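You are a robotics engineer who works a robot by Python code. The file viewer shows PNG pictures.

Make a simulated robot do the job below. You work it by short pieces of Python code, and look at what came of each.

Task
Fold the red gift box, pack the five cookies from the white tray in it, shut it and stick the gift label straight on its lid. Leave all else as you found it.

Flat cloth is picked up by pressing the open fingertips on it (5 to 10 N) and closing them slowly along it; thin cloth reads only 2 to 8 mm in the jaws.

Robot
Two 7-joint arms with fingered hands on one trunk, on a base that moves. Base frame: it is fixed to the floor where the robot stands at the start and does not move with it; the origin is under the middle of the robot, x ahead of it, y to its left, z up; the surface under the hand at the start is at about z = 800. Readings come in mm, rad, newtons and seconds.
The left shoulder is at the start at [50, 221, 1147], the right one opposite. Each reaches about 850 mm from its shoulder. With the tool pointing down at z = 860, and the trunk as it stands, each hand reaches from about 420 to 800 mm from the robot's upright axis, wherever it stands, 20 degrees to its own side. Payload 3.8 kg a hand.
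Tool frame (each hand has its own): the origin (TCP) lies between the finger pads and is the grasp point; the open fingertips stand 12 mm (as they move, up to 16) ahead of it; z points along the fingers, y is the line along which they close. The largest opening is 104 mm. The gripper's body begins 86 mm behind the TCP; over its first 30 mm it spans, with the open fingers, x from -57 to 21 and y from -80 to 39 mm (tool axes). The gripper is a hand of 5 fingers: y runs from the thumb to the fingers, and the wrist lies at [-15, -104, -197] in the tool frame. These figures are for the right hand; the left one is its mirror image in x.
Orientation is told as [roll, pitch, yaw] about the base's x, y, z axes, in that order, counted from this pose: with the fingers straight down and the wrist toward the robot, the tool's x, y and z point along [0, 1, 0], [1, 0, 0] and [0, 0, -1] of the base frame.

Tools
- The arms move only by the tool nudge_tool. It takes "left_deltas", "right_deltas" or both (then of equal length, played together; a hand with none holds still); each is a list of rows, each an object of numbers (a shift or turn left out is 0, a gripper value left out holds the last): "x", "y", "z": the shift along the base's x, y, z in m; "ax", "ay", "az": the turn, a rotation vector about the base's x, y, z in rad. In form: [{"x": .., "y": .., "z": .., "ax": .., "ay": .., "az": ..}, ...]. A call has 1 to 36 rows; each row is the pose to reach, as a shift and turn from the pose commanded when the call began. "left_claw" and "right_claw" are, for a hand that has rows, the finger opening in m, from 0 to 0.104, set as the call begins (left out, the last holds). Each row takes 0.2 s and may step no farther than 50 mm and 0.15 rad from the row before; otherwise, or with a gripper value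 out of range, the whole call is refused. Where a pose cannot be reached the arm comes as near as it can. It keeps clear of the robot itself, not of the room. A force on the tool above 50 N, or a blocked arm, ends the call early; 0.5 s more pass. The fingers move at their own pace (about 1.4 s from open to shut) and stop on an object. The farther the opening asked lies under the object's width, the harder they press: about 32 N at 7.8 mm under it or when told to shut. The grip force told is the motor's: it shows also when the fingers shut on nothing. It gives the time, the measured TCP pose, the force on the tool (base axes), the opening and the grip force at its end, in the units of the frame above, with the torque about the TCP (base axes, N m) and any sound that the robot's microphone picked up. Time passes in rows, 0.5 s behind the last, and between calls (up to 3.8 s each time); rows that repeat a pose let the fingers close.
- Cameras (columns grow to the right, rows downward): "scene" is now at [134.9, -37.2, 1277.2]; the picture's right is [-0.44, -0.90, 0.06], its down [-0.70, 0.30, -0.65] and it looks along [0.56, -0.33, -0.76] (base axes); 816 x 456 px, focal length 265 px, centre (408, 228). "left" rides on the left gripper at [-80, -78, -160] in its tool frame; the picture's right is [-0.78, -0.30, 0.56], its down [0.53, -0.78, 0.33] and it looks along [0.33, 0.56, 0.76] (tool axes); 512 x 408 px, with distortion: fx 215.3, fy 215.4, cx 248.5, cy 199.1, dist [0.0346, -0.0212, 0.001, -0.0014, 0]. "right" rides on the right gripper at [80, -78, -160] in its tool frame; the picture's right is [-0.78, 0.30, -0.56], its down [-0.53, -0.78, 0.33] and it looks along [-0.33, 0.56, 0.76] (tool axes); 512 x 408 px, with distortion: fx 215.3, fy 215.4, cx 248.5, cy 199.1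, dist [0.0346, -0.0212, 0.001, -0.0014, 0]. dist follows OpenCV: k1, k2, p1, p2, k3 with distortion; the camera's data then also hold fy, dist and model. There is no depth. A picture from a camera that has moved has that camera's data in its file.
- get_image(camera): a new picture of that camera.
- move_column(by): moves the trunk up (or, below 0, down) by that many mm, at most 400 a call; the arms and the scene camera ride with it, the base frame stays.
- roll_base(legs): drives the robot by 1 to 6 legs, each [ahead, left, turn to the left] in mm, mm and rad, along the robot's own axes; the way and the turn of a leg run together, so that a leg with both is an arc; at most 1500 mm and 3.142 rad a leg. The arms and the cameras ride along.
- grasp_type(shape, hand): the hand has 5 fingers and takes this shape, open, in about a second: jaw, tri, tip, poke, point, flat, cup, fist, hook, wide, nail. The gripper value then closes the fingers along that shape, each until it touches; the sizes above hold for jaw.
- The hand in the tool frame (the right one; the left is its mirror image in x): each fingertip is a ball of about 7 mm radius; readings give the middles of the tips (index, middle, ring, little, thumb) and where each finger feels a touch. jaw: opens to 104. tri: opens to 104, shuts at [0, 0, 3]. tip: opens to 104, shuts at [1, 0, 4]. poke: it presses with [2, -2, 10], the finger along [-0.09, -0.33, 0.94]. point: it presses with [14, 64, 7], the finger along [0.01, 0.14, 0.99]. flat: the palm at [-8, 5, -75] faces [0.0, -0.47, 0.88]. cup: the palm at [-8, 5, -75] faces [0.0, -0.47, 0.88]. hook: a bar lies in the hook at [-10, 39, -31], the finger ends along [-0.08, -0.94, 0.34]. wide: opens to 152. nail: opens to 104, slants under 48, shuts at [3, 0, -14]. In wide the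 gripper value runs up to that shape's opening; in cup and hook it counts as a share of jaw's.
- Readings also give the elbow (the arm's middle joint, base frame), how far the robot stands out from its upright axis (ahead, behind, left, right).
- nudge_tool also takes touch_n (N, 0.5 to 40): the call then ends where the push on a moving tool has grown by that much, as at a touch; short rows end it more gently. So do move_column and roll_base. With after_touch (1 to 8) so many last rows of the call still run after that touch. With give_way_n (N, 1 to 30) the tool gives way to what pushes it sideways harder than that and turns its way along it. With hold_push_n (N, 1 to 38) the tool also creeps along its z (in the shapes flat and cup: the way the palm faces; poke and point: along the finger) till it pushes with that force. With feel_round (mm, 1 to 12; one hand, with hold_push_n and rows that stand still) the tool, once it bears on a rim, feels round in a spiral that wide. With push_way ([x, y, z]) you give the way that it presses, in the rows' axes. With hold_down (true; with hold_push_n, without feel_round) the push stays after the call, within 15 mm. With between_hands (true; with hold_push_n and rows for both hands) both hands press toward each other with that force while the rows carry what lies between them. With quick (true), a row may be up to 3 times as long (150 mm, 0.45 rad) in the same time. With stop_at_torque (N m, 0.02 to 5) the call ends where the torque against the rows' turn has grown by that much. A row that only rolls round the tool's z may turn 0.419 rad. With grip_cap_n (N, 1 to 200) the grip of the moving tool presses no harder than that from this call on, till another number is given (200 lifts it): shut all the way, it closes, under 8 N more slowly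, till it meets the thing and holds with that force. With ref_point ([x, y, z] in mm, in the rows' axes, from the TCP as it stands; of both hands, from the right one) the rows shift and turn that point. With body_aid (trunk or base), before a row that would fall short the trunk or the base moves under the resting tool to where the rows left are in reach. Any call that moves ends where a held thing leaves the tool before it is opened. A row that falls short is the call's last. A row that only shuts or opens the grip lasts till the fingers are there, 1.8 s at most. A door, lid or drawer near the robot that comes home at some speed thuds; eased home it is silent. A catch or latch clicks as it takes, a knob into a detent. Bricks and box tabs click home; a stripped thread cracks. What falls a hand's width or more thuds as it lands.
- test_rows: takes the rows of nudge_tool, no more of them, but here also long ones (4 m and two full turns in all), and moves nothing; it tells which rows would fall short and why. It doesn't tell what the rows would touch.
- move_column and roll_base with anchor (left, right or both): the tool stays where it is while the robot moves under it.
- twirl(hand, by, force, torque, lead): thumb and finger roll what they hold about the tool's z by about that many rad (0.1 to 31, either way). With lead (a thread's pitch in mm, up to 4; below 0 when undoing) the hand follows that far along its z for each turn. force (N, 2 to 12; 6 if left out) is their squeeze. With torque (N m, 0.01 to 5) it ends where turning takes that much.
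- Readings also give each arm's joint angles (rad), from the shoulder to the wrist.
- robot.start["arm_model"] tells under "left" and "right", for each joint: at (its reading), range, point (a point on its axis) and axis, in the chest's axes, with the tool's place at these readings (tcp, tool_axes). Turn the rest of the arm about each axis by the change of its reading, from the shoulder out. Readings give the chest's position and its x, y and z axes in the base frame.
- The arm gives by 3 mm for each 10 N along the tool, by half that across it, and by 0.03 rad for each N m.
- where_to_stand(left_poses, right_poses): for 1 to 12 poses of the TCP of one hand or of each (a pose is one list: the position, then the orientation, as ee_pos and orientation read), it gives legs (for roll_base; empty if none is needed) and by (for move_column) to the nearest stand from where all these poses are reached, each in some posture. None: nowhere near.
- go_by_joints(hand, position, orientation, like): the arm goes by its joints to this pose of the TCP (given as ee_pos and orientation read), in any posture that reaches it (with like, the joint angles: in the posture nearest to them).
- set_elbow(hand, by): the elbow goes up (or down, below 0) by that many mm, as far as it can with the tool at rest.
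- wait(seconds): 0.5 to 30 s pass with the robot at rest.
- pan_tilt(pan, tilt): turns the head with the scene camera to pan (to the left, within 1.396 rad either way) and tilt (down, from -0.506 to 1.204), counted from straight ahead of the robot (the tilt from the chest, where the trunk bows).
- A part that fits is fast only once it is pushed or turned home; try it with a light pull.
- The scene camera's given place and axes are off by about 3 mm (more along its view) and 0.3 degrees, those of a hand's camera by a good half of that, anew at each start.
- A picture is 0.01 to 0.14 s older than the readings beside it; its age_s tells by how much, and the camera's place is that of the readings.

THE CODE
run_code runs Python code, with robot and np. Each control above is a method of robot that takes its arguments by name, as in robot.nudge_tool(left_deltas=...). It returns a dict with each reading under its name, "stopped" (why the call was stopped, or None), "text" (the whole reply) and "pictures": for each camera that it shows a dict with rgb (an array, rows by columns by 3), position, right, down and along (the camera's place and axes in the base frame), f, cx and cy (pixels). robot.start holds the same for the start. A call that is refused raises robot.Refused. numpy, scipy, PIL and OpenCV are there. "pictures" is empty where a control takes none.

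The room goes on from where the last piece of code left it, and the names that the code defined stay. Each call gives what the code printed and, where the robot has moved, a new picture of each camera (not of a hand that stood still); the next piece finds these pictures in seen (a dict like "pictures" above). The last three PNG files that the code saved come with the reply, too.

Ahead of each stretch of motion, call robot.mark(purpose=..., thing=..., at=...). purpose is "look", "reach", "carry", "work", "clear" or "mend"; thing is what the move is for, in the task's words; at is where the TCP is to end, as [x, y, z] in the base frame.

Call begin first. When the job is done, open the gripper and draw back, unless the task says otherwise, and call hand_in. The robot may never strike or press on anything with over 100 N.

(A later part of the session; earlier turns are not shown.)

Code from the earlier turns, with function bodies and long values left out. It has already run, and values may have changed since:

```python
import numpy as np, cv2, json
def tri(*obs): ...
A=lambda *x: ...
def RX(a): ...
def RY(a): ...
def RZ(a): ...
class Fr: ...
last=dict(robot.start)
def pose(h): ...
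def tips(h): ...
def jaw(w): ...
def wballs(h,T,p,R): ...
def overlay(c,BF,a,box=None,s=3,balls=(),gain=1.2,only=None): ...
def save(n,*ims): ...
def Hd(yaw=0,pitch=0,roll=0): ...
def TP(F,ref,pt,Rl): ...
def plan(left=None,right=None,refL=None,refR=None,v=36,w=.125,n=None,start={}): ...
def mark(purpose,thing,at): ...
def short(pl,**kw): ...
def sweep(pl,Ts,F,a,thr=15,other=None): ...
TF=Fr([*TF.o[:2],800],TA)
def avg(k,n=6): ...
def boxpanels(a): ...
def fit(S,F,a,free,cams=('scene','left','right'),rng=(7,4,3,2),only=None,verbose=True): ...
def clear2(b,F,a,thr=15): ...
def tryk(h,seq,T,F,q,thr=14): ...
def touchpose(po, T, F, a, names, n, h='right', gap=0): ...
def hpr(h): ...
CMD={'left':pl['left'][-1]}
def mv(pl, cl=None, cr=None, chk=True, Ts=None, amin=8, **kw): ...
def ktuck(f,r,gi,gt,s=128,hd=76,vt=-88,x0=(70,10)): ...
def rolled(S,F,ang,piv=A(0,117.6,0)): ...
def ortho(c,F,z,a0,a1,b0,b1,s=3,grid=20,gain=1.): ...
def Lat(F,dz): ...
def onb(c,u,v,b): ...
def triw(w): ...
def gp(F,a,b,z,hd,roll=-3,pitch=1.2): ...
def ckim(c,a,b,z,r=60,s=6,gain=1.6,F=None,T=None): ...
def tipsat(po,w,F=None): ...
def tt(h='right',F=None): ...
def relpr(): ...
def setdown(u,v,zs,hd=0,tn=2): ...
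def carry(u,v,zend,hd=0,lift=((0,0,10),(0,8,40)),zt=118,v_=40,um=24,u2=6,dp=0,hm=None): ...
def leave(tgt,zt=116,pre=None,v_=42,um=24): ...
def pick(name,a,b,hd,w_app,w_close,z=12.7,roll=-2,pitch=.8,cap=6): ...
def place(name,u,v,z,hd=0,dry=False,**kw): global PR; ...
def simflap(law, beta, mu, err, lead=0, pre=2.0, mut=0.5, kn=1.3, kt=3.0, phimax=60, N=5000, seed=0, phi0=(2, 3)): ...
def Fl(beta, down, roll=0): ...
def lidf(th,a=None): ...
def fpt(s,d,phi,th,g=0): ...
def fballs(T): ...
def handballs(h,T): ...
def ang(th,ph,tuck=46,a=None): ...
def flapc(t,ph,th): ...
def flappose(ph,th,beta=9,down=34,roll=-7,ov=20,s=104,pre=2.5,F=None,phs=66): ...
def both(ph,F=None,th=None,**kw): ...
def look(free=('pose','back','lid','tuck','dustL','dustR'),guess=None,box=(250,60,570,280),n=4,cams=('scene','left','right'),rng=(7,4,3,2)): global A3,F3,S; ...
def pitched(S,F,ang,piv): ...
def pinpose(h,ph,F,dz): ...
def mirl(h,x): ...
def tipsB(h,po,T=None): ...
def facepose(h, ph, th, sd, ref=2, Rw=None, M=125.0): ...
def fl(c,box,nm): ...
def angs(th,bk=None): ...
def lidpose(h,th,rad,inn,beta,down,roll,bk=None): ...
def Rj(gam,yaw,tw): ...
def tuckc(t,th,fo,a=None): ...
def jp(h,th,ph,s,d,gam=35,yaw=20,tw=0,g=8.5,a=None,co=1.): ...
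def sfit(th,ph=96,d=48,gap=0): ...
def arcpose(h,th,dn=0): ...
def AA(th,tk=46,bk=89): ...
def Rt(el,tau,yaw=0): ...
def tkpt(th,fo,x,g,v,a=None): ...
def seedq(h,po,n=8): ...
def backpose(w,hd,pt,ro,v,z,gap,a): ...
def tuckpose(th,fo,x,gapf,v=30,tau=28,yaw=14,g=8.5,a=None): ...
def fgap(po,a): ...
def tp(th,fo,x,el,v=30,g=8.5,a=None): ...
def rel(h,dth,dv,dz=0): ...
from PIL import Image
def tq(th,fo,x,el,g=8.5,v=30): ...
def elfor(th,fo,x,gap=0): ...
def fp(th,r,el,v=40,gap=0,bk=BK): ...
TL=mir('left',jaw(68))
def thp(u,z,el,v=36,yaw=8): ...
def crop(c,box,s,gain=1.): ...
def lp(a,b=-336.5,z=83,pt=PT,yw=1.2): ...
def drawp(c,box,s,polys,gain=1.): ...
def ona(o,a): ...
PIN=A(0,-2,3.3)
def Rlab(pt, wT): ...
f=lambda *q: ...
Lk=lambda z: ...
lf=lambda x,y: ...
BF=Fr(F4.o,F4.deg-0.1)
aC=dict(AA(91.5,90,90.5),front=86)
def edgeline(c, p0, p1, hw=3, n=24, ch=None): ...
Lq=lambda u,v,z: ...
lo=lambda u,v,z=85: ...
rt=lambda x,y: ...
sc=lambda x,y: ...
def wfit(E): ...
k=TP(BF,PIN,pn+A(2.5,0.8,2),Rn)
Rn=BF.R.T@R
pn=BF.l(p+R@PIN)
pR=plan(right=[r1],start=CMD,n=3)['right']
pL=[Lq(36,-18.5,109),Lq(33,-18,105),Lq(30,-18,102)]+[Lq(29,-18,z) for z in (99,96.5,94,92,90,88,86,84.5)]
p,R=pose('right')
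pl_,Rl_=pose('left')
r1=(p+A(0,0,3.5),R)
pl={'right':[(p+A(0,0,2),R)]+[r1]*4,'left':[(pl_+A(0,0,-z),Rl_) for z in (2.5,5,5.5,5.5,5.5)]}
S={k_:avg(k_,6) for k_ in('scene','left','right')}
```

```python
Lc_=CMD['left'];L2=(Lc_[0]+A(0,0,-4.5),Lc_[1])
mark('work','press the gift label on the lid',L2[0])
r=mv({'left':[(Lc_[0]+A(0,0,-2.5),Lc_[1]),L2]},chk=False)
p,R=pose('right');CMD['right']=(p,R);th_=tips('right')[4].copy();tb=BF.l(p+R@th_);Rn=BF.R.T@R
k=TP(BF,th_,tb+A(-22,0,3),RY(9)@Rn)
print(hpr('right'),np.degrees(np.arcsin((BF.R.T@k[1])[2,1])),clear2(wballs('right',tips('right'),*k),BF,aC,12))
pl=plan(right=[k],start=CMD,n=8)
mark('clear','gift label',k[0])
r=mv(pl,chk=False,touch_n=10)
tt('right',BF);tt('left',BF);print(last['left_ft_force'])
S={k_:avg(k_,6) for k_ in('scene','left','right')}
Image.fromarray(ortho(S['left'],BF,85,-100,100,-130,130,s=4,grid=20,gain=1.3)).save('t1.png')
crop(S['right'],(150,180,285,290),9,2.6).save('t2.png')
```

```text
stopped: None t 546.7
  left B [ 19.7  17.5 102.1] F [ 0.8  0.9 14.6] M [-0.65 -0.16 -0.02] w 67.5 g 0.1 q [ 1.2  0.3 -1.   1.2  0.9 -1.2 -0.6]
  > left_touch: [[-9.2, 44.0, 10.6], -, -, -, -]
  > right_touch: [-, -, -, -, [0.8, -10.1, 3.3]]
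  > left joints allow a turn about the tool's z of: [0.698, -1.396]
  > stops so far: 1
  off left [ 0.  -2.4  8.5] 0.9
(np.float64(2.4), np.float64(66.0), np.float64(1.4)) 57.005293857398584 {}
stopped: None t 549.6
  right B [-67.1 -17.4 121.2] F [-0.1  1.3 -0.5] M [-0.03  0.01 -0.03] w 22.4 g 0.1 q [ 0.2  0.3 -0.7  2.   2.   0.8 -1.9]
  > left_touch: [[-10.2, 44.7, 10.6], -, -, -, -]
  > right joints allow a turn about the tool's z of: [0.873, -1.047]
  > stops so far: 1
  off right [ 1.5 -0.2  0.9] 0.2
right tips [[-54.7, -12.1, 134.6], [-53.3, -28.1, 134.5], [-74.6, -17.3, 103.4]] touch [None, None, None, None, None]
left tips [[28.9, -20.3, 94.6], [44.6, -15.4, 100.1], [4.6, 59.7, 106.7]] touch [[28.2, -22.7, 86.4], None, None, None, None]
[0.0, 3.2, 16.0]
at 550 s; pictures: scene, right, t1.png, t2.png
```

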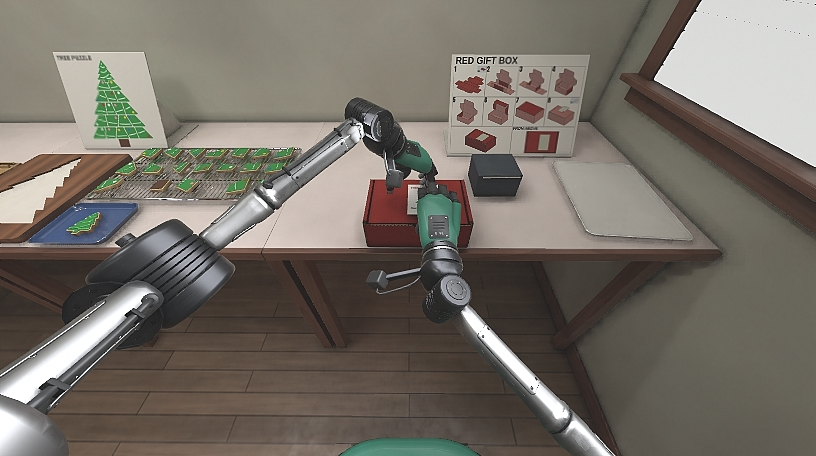

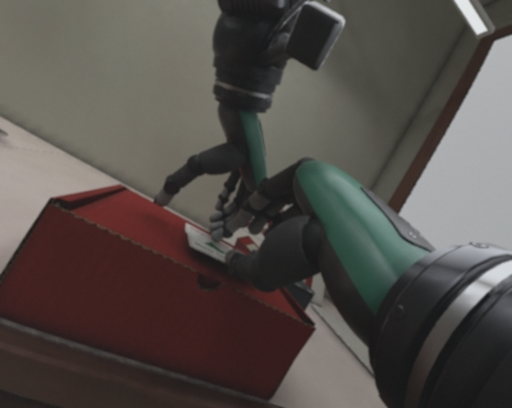

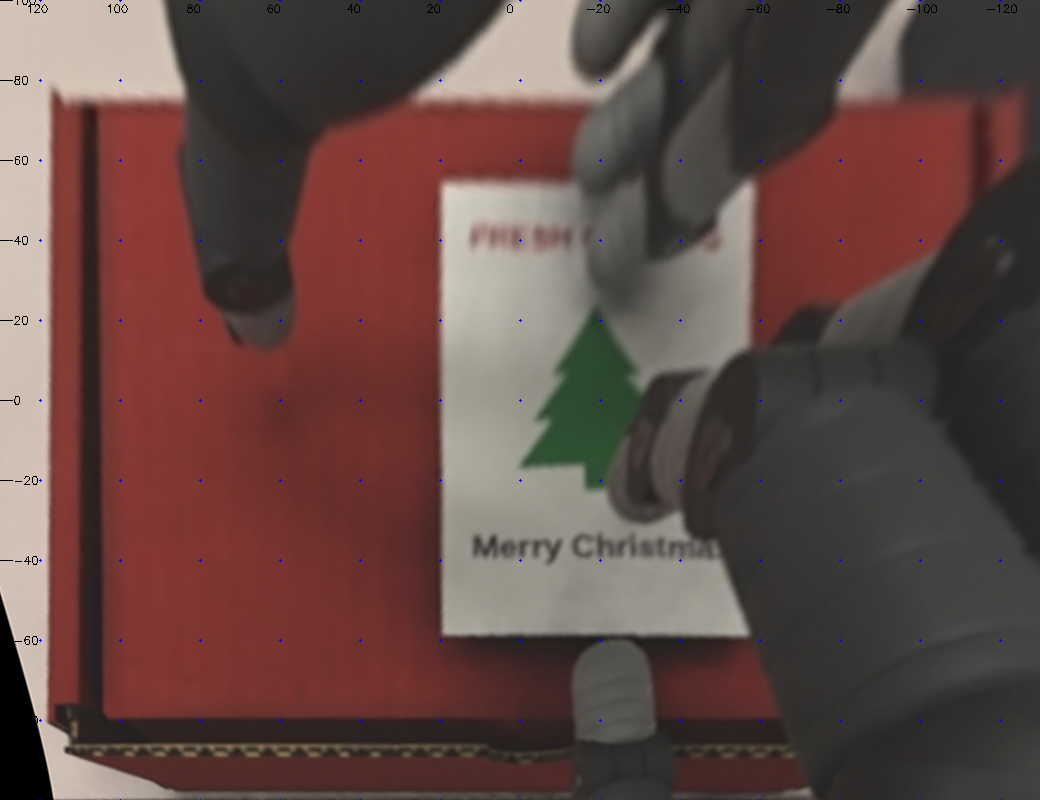

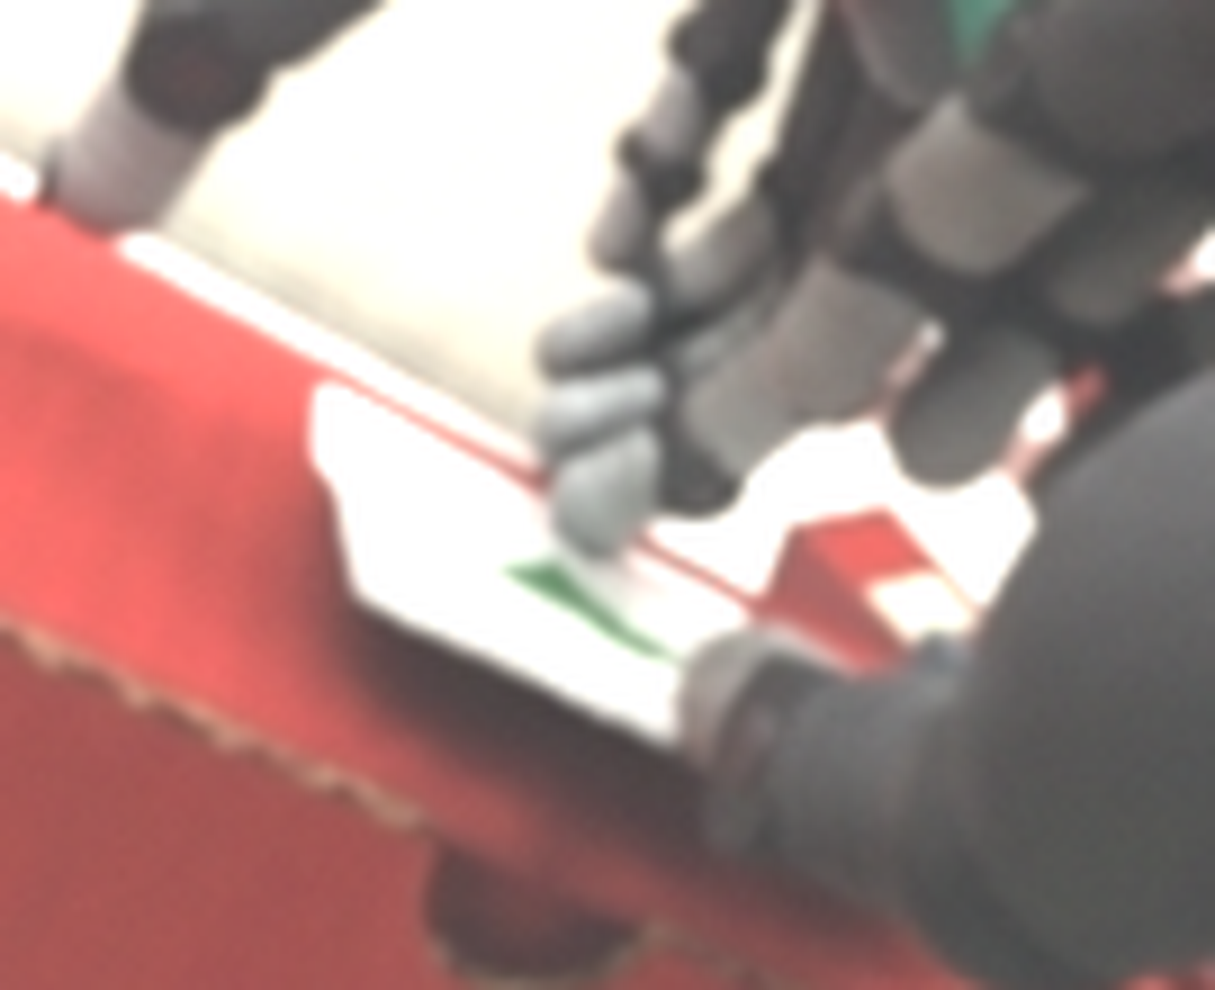

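```python
BF=Fr(BF.w(A(-1.5,-2,0)),BF.deg)
p,R=pose('right');CMD['right']=(p,R)
Rw=TP(BF,PIN,A(-175,-95,140),Hd(14,55,0))
pR=plan(right=[(p+BF.R@A(-40,-6,4),R),Rw],start=CMD,v=26)['right']
cz=BF.l(CMD['left'][0]+CMD['left'][1]@TL[0]);print(cz,len(pR))
V=-16.5
zs=[(cz[0],cz[1],cz[2]+6),(cz[0],cz[1],94),(28,V,100),(16,V,104),(4,V,102),(-1,V,97),(-1,V,92),(-1,V,88),(-1,V,85.5),(-1,V,85.5),(-1,V,85.5),(-1,V,91),(-3,V,98),(-14,V,103),(-29,V,103),(-39,V,98),(-40,V,93),(-40,V,88),(-40,V,84.5),(-40,V,84.5),(-40,V,84.5)]
pL=[Lq(*z) for z in zs]
pl={'right':pR+[pR[-1]]*(len(pL)-len(pR)),'left':pL}
print(short(pl),sweep(pl,{'right':jaw(40),'left':jaw(68)},BF,aC,thr=7))
```

```text
[ 31.16345063 -17.22546736  83.57763556] 7
N=21 every row is in reach {'l:lid': (-4, 'i2', 8), 'hands': (27, 'cam', 'palm', 0)}
at 550 s; pictures: scene
```

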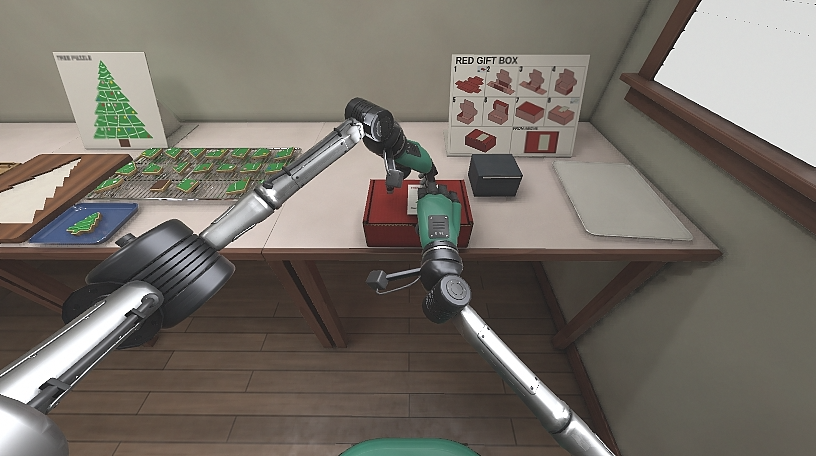

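```python
mark('work','press the gift label on the lid',pL[-1][0])
r=mv(pl)
tt('left',BF)
S={k_:avg(k_,6) for k_ in('scene','left','right')}
Image.fromarray(ortho(S['left'],BF,84,-100,100,-130,130,s=4,grid=20,gain=1.3)).save('t1.png')
crop(S['scene'],(355,160,485,255),10).save('t3.png')
crop(S['right'],(60,140,330,340),4,1.8).save('t2.png')
```

```text
stopped: None t 555.0
  right B [-177.5  -94.1  142.7] F [-1.  -0.   0.5] M [-0.01 -0.01 -0.01] w 22.4 g 0.1 q [-0.2  0.8 -0.5  2.5  2.2  0.7 -1.8]
  left B [-50.2  24.1 100.2] F [-1.   2.2 12.3] M [-0.46 -0.1   0.01] w 68.0 g 0.1 q [ 1.1  0.4 -1.   1.6  0.9 -1.3 -0.4]
  > left_mean force: [-0.88, 1.39, 11.67]
  > left_touch: [[-9.6, 44.7, 11.2], -, -, -, -]
  > right_mean force: [0.23, 0.0, 0.03]
  > left joints allow a turn about the tool's z of: [1.571, -1.745]
  > right joints allow a turn about the tool's z of: [1.222, -1.047]
  > stops so far: 1
  off right [-1.   1.3 -0.8] 0.4
  off left [-0.2  1.7  5.2] 0.4
left tips [[-40.0, -13.9, 89.2], [-23.9, -10.6, 94.9], [-65.0, 65.0, 103.0]] touch [[-39.7, -17.5, 80.9], None, None, None, None]
at 555 s; pictures: scene, right, left, t1.png, t3.png, t2.png
```

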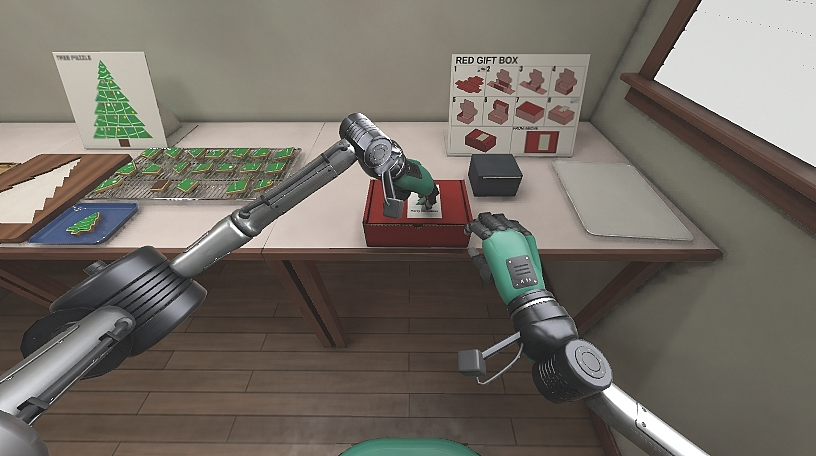

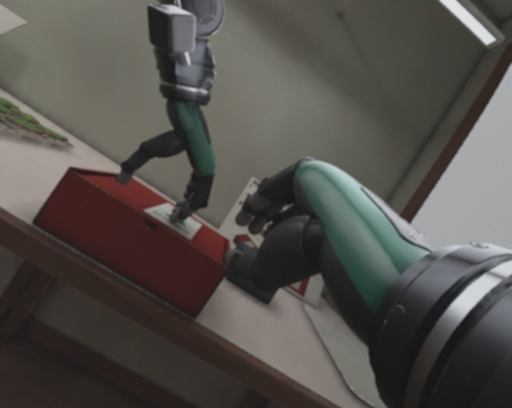

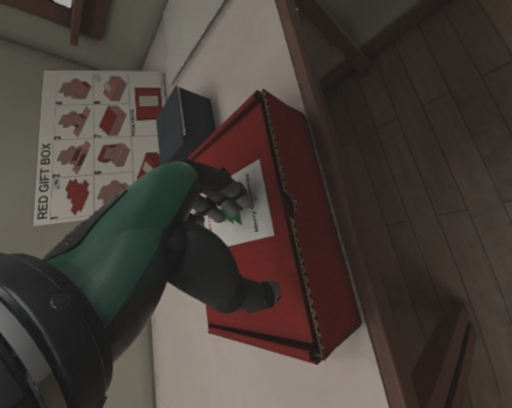

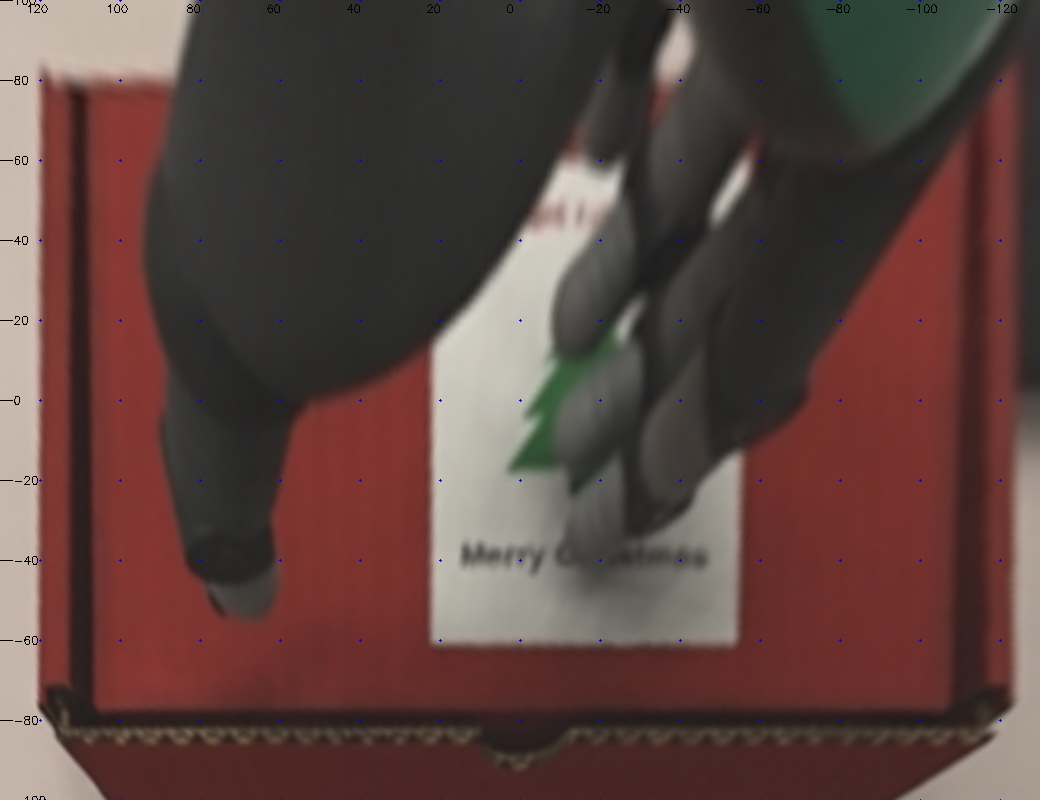

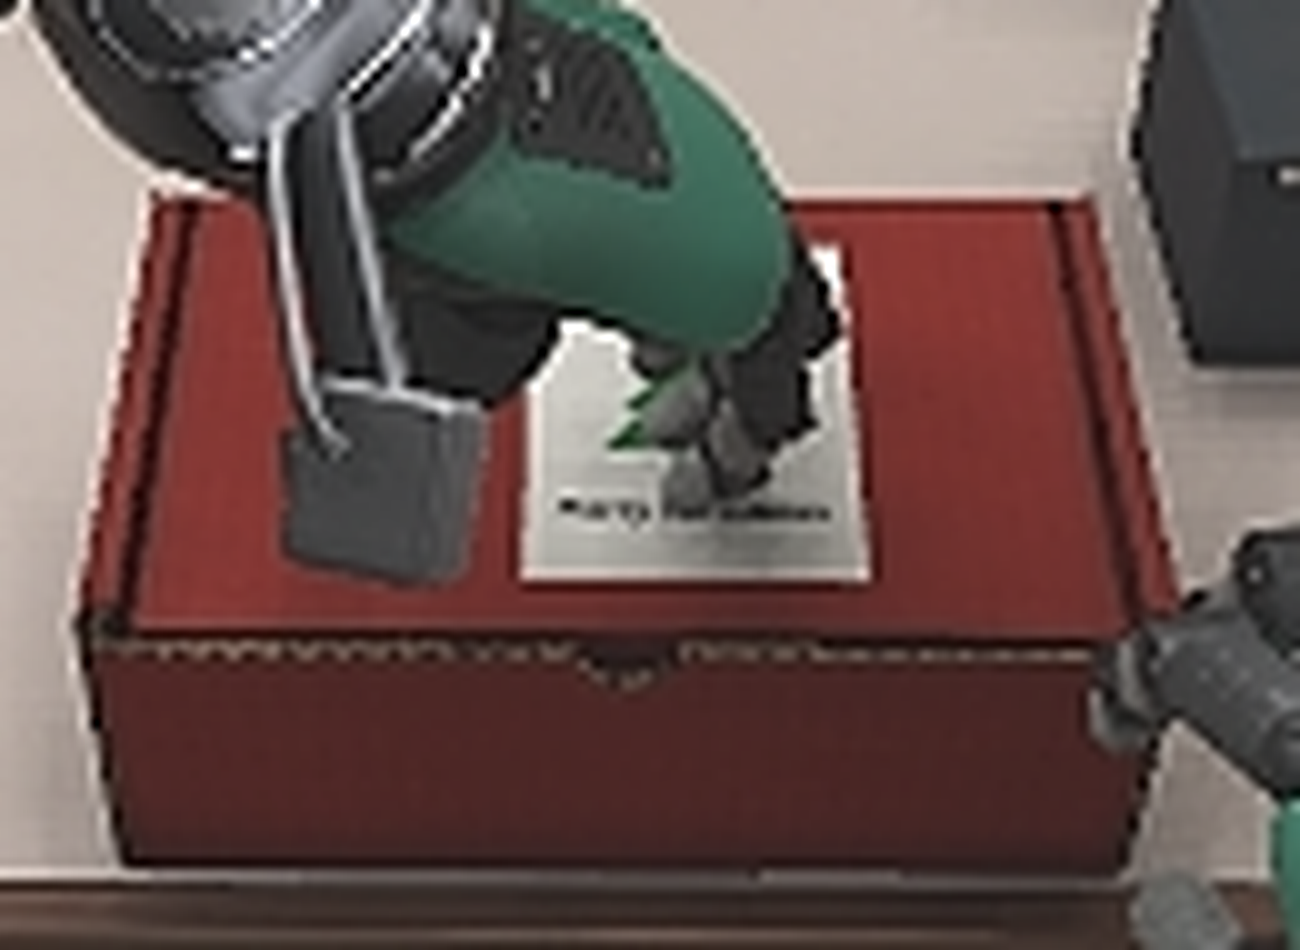

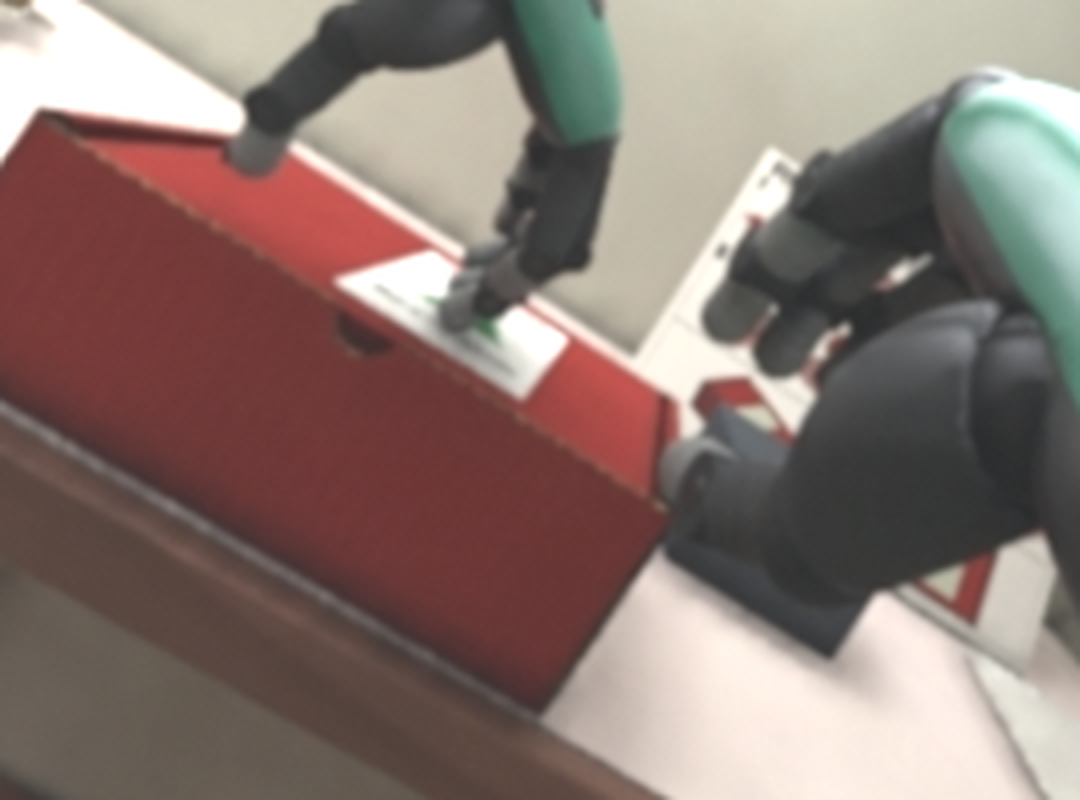

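```python
pc,Rc=CMD['left']
k=(pc+TF.R@A(33,0,0.5),Rc)
pl=plan(left=[k],start=CMD,n=7)
mark('carry','red gift box, back from the table edge',k[0])
r=mv(pl,touch_n=15)
tt('left',BF)
S={k_:avg(k_,6) for k_ in('scene','left','right')}
Image.fromarray(ortho(S['left'],BF,84,-100,130,-130,130,s=4,grid=20,gain=1.3)).save('t1.png')
crop(S['scene'],(355,160,485,255),10).save('t3.png')
```

```text
stopped: None t 557.0
  left B [-20.   21.1 102.1] F [-4.2 -0.2 10.1] M [-0.51 -0.02 -0.15] w 70.4 g 0.0 q [ 1.2  0.3 -1.   1.4  0.9 -1.3 -0.5]
  > left_touch: [[-9.6, 49.4, 10.9], -, -, -, -]
  > left joints allow a turn about the tool's z of: [1.047, -2.618]
  > stops so far: 1
  off left [-3.  -1.7  6.6] 0.5
left tips [[-8.1, -22.8, 89.9], [5.9, -13.9, 96.7], [-34.4, 62.2, 104.9]] touch [[-8.5, -25.1, 82.5], None, None, None, None]
at 557 s; pictures: scene, left, t1.png, t3.png
```

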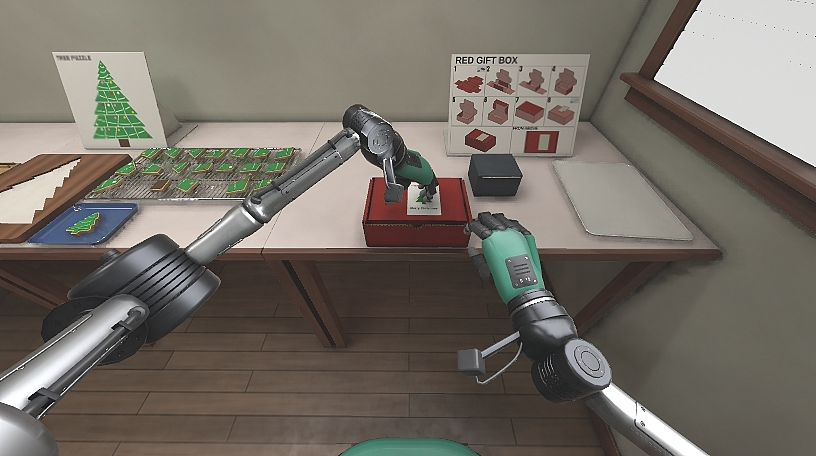

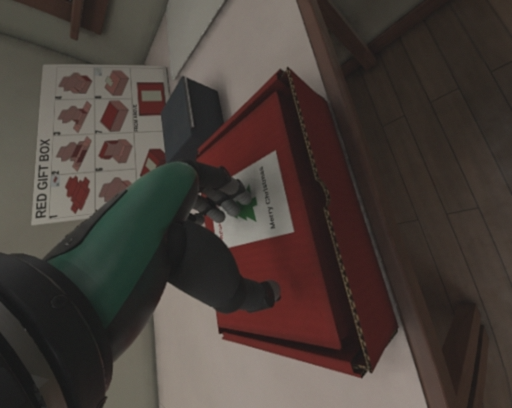

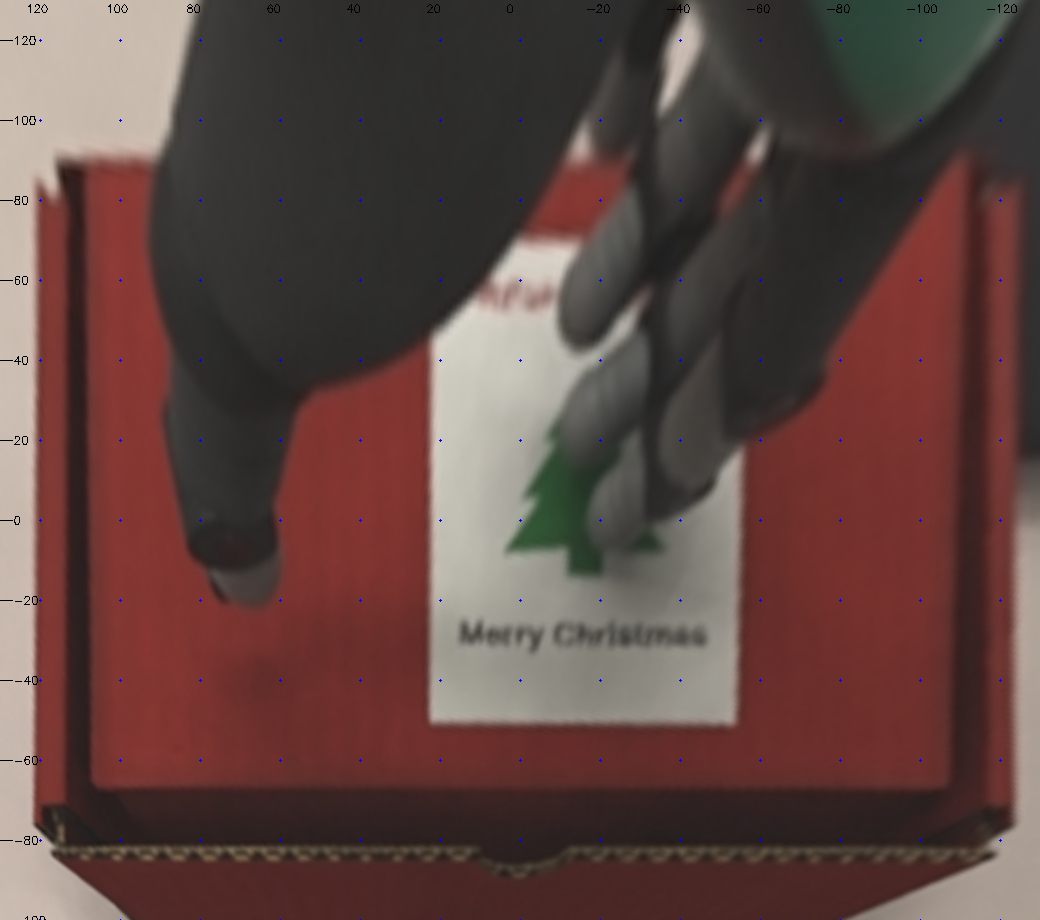

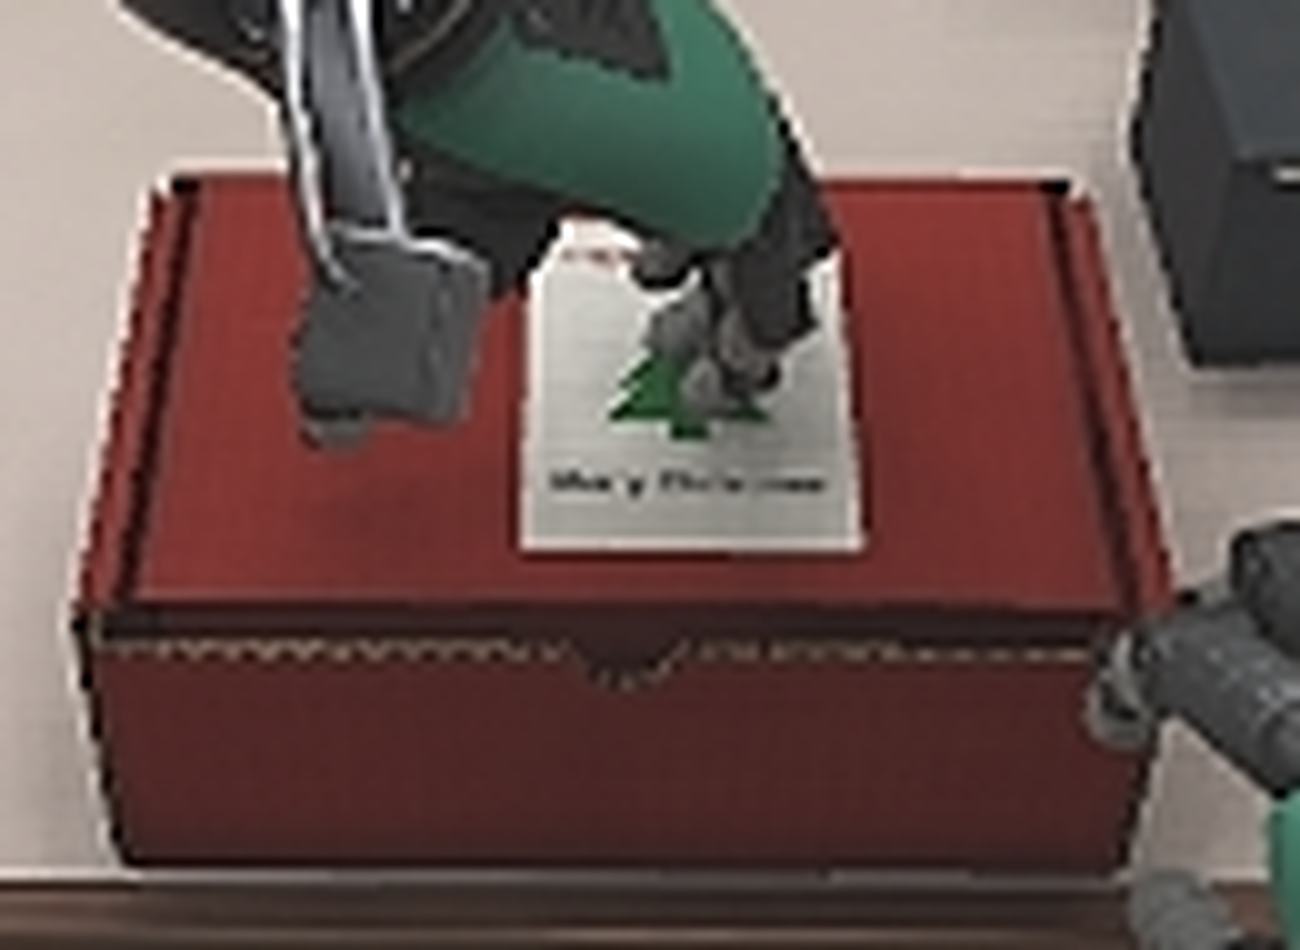

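```python
pc,Rc=CMD['left']
k=(pc+BF.R@A(-25,0,-0.3),Rc)
pl=plan(left=[k],start=CMD,n=6)
mark('mend','lid of the red gift box',k[0])
r=mv(pl,touch_n=15)
tt('left',BF)
S={k_:avg(k_,6) for k_ in('scene','left','right')}
Image.fromarray(ortho(S['left'],BF,84,-100,130,-130,130,s=4,grid=20,gain=1.3)).save('t1.png')
crop(S['scene'],(355,160,485,255),10).save('t3.png')
```

```text
stopped: None t 558.8
  left B [-41.9  23.  101.9] F [ 2.9  0.1 11.2] M [-0.41 -0.2   0.13] w 67.5 g 0.0 q [ 1.1  0.4 -1.   1.6  0.9 -1.3 -0.4]
  > left_touch: [[-9.8, 42.7, 11.9], -, -, -, -]
  > left joints allow a turn about the tool's z of: [1.396, -1.745]
  > stops so far: 1
  off left [0.1 0.3 6.7] 0.7
left tips [[-31.6, -14.6, 90.6], [-15.4, -11.6, 96.7], [-56.9, 63.9, 104.6]] touch [[-31.8, -16.6, 82.2], None, None, None, None]
at 559 s; pictures: scene, left, t1.png, t3.png
```

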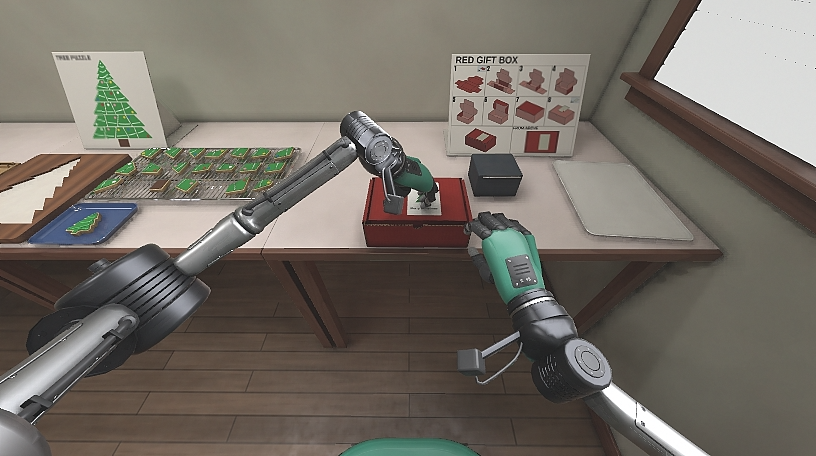

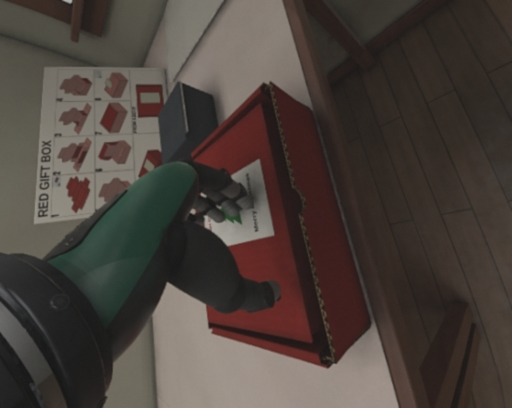

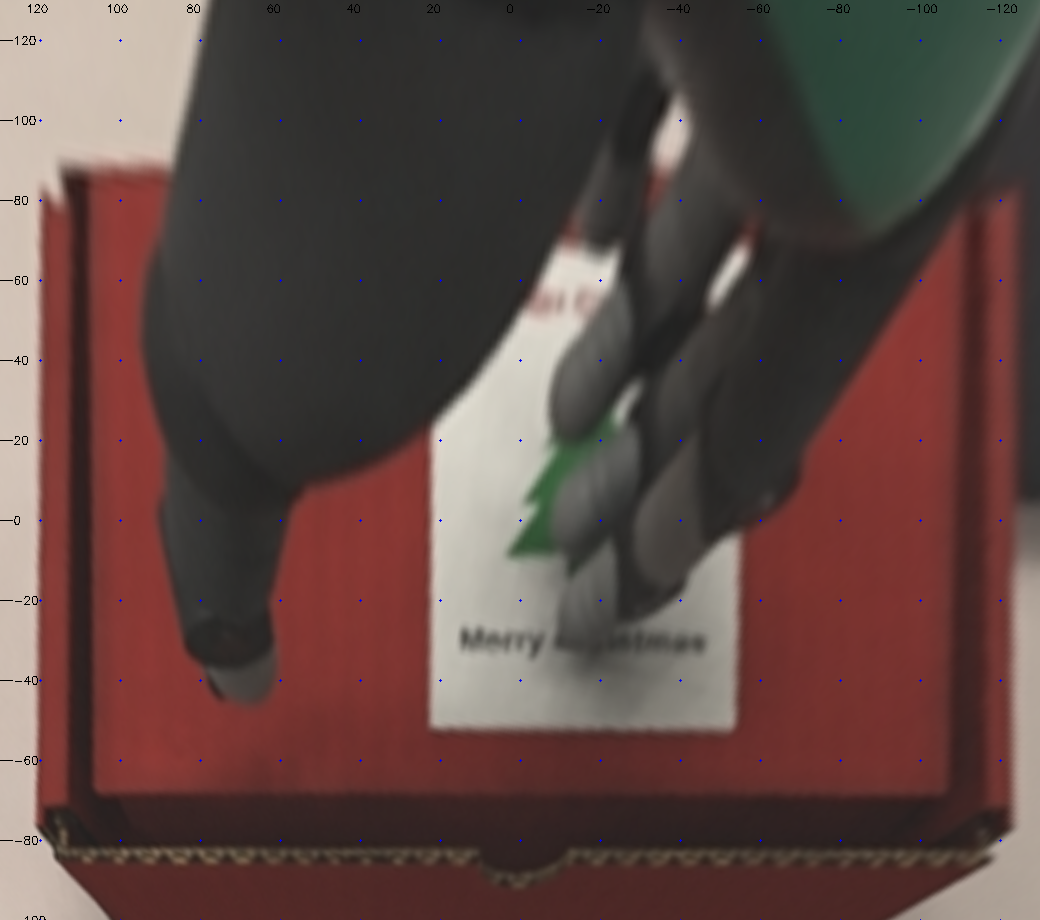

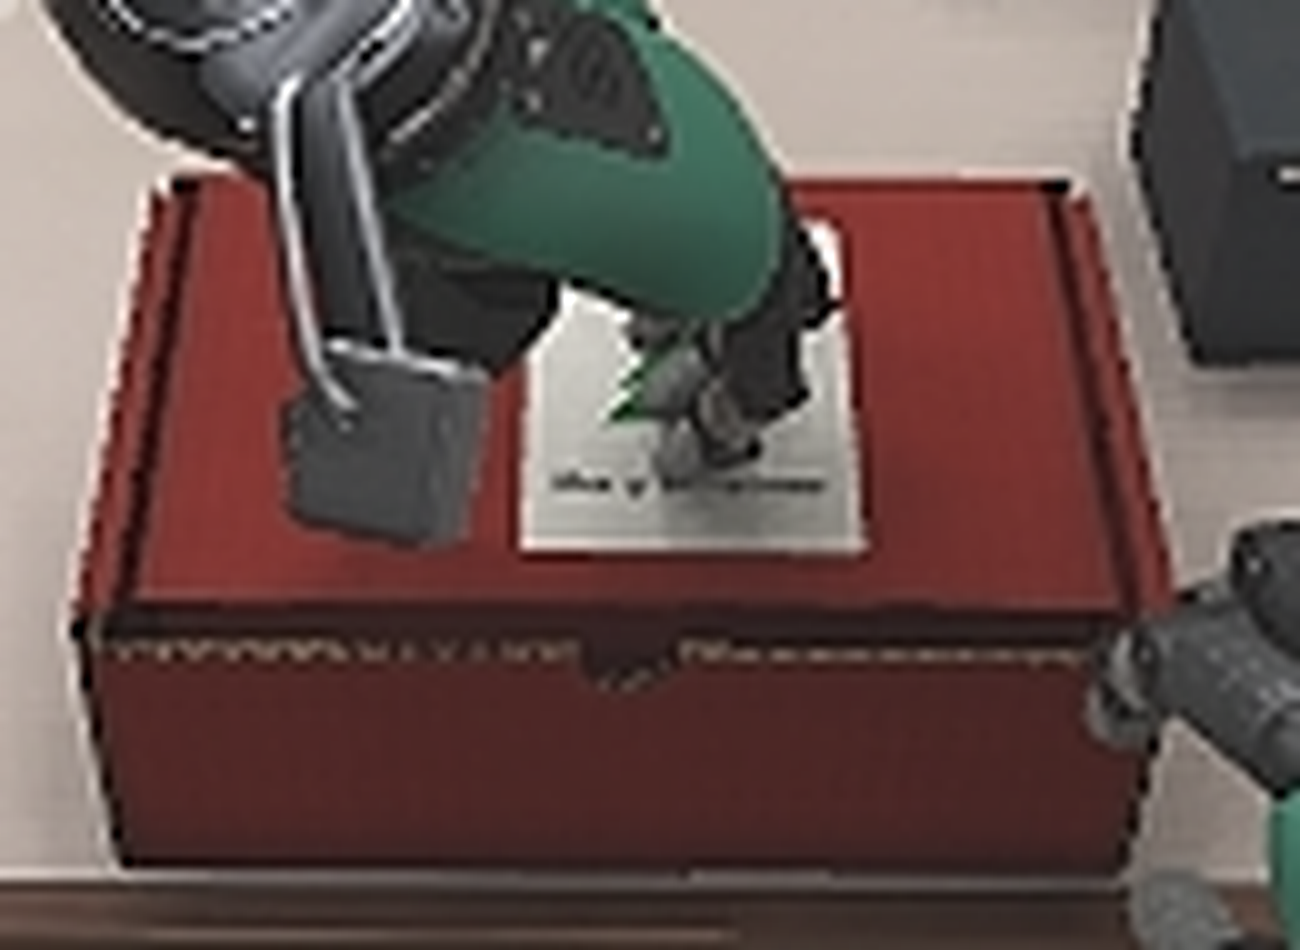

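```python
import inspect
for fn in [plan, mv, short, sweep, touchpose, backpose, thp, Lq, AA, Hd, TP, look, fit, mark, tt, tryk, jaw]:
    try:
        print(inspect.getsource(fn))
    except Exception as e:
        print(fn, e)
print(aC)
```

```text
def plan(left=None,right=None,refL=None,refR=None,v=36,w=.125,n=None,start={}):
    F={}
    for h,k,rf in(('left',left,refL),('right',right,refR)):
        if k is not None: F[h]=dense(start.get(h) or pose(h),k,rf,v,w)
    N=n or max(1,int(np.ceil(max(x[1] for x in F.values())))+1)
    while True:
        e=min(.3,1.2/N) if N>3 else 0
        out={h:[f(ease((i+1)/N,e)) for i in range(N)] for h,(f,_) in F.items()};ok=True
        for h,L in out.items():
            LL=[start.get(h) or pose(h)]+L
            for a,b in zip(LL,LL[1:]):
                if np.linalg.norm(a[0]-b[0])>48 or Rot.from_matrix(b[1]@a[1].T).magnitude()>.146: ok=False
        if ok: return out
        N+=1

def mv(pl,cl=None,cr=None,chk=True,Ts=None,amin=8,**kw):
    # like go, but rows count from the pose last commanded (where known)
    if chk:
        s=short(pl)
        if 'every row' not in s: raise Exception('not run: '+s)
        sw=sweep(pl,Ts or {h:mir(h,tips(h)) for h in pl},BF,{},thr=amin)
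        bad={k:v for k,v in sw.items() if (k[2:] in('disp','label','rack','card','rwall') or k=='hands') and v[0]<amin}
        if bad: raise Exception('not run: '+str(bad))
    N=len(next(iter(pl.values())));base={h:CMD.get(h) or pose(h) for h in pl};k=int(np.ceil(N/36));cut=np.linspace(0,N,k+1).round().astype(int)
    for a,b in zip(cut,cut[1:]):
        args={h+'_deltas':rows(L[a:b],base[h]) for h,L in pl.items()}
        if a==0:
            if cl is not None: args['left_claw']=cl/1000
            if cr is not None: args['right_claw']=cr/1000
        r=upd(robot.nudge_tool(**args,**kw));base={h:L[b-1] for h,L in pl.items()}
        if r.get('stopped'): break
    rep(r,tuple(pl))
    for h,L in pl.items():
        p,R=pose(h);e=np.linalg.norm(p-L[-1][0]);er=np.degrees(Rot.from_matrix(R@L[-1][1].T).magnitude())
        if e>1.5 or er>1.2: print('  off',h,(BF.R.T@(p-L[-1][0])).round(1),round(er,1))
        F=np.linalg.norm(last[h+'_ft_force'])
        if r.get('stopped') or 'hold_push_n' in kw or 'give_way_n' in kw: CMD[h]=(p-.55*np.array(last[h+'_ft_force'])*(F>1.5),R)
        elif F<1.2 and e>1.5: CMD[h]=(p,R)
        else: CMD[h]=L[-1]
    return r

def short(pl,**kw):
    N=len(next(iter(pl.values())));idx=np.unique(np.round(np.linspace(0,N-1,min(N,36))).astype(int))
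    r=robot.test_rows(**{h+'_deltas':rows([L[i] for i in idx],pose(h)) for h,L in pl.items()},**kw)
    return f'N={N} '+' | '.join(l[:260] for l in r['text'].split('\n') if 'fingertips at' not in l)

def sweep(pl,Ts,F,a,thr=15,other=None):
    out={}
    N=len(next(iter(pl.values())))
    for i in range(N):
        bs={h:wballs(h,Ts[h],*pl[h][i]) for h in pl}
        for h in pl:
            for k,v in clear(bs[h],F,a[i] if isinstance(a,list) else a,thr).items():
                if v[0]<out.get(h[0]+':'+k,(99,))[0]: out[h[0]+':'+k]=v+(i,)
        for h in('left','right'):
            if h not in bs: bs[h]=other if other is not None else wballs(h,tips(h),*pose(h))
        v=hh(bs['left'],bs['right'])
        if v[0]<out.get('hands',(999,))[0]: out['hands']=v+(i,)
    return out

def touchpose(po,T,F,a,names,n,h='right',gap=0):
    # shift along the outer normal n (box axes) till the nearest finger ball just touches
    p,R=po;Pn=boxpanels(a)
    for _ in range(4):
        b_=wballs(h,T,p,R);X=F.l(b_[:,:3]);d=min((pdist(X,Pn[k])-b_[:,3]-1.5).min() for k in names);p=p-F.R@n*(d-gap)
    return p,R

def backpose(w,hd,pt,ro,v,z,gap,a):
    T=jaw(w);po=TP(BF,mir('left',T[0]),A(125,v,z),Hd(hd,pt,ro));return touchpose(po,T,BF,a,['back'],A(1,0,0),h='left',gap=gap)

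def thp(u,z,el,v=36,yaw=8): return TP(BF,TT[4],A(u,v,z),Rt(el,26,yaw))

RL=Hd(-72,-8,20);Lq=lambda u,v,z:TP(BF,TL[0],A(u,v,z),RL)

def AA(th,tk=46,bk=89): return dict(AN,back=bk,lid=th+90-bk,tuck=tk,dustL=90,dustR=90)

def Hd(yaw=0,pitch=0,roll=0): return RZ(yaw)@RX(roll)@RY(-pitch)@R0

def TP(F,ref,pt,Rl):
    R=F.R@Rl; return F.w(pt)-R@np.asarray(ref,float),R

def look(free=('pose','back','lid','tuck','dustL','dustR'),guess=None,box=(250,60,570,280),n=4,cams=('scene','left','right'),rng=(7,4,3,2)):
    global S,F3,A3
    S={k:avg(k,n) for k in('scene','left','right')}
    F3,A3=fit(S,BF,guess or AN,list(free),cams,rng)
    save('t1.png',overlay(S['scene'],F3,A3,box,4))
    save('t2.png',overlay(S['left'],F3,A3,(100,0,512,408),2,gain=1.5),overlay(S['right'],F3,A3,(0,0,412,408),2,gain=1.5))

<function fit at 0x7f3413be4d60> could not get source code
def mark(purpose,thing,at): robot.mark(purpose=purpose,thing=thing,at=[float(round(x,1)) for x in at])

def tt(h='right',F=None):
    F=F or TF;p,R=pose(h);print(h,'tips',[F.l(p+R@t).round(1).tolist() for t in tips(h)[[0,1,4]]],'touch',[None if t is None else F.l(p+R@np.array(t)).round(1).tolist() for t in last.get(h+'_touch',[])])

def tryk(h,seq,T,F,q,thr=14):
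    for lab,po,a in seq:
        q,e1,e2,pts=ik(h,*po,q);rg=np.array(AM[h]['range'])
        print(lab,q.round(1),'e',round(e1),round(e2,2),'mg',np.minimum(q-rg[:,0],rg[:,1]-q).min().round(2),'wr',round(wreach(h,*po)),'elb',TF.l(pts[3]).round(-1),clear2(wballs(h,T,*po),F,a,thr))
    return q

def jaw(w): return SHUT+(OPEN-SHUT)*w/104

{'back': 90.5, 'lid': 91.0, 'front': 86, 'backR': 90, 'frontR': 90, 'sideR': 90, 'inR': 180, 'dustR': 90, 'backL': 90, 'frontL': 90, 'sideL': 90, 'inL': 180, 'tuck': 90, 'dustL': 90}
at 559 s; pictures: none, as the robot has not moved
```

```python
S={k:avg(k,4) for k in('scene','left','right')}
save('t1.png',crop(S['scene'],(250,60,570,300),4))
save('t2.png',crop(S['left'],(0,0,512,408),2,1.3))
save('t3.png',crop(S['right'],(0,0,512,408),2,1.3))
tt('left',BF);tt('right',BF)
print(last['left_ft_force'],last['right_ft_force'])
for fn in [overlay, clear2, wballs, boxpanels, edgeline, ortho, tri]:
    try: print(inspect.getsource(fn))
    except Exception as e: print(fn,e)
```

```text
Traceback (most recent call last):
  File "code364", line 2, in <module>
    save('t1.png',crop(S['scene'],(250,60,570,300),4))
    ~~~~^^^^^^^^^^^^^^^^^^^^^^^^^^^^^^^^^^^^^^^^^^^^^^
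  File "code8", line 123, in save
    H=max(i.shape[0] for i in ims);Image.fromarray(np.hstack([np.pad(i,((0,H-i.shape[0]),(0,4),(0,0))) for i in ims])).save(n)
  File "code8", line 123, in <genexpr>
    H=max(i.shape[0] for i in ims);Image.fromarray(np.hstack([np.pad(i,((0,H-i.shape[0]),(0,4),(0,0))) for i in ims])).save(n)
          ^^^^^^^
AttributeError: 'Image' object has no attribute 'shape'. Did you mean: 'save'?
at 559 s; pictures: none, as the robot has not moved
```

```python
save('t1.png',np.array(crop(S['scene'],(250,60,570,300),4)))
save('t2.png',np.array(crop(S['left'],(0,0,512,408),2,1.3)))
save('t3.png',np.array(crop(S['right'],(0,0,512,408),2,1.3)))
tt('left',BF);tt('right',BF)
print(last['left_ft_force'],last['right_ft_force'])
```

```text
left tips [[-31.6, -14.6, 90.6], [-15.4, -11.6, 96.7], [-56.9, 63.9, 104.6]] touch [[-31.8, -16.6, 82.2], None, None, None, None]
right tips [[-165.4, -85.0, 156.4], [-160.9, -100.5, 156.7], [-185.0, -95.3, 126.1]] touch [None, None, None, None, None]
[2.8, -0.8, 11.2] [-0.2, 0.3, 0.1]
at 559 s; pictures: t1.png, t2.png, t3.png
```

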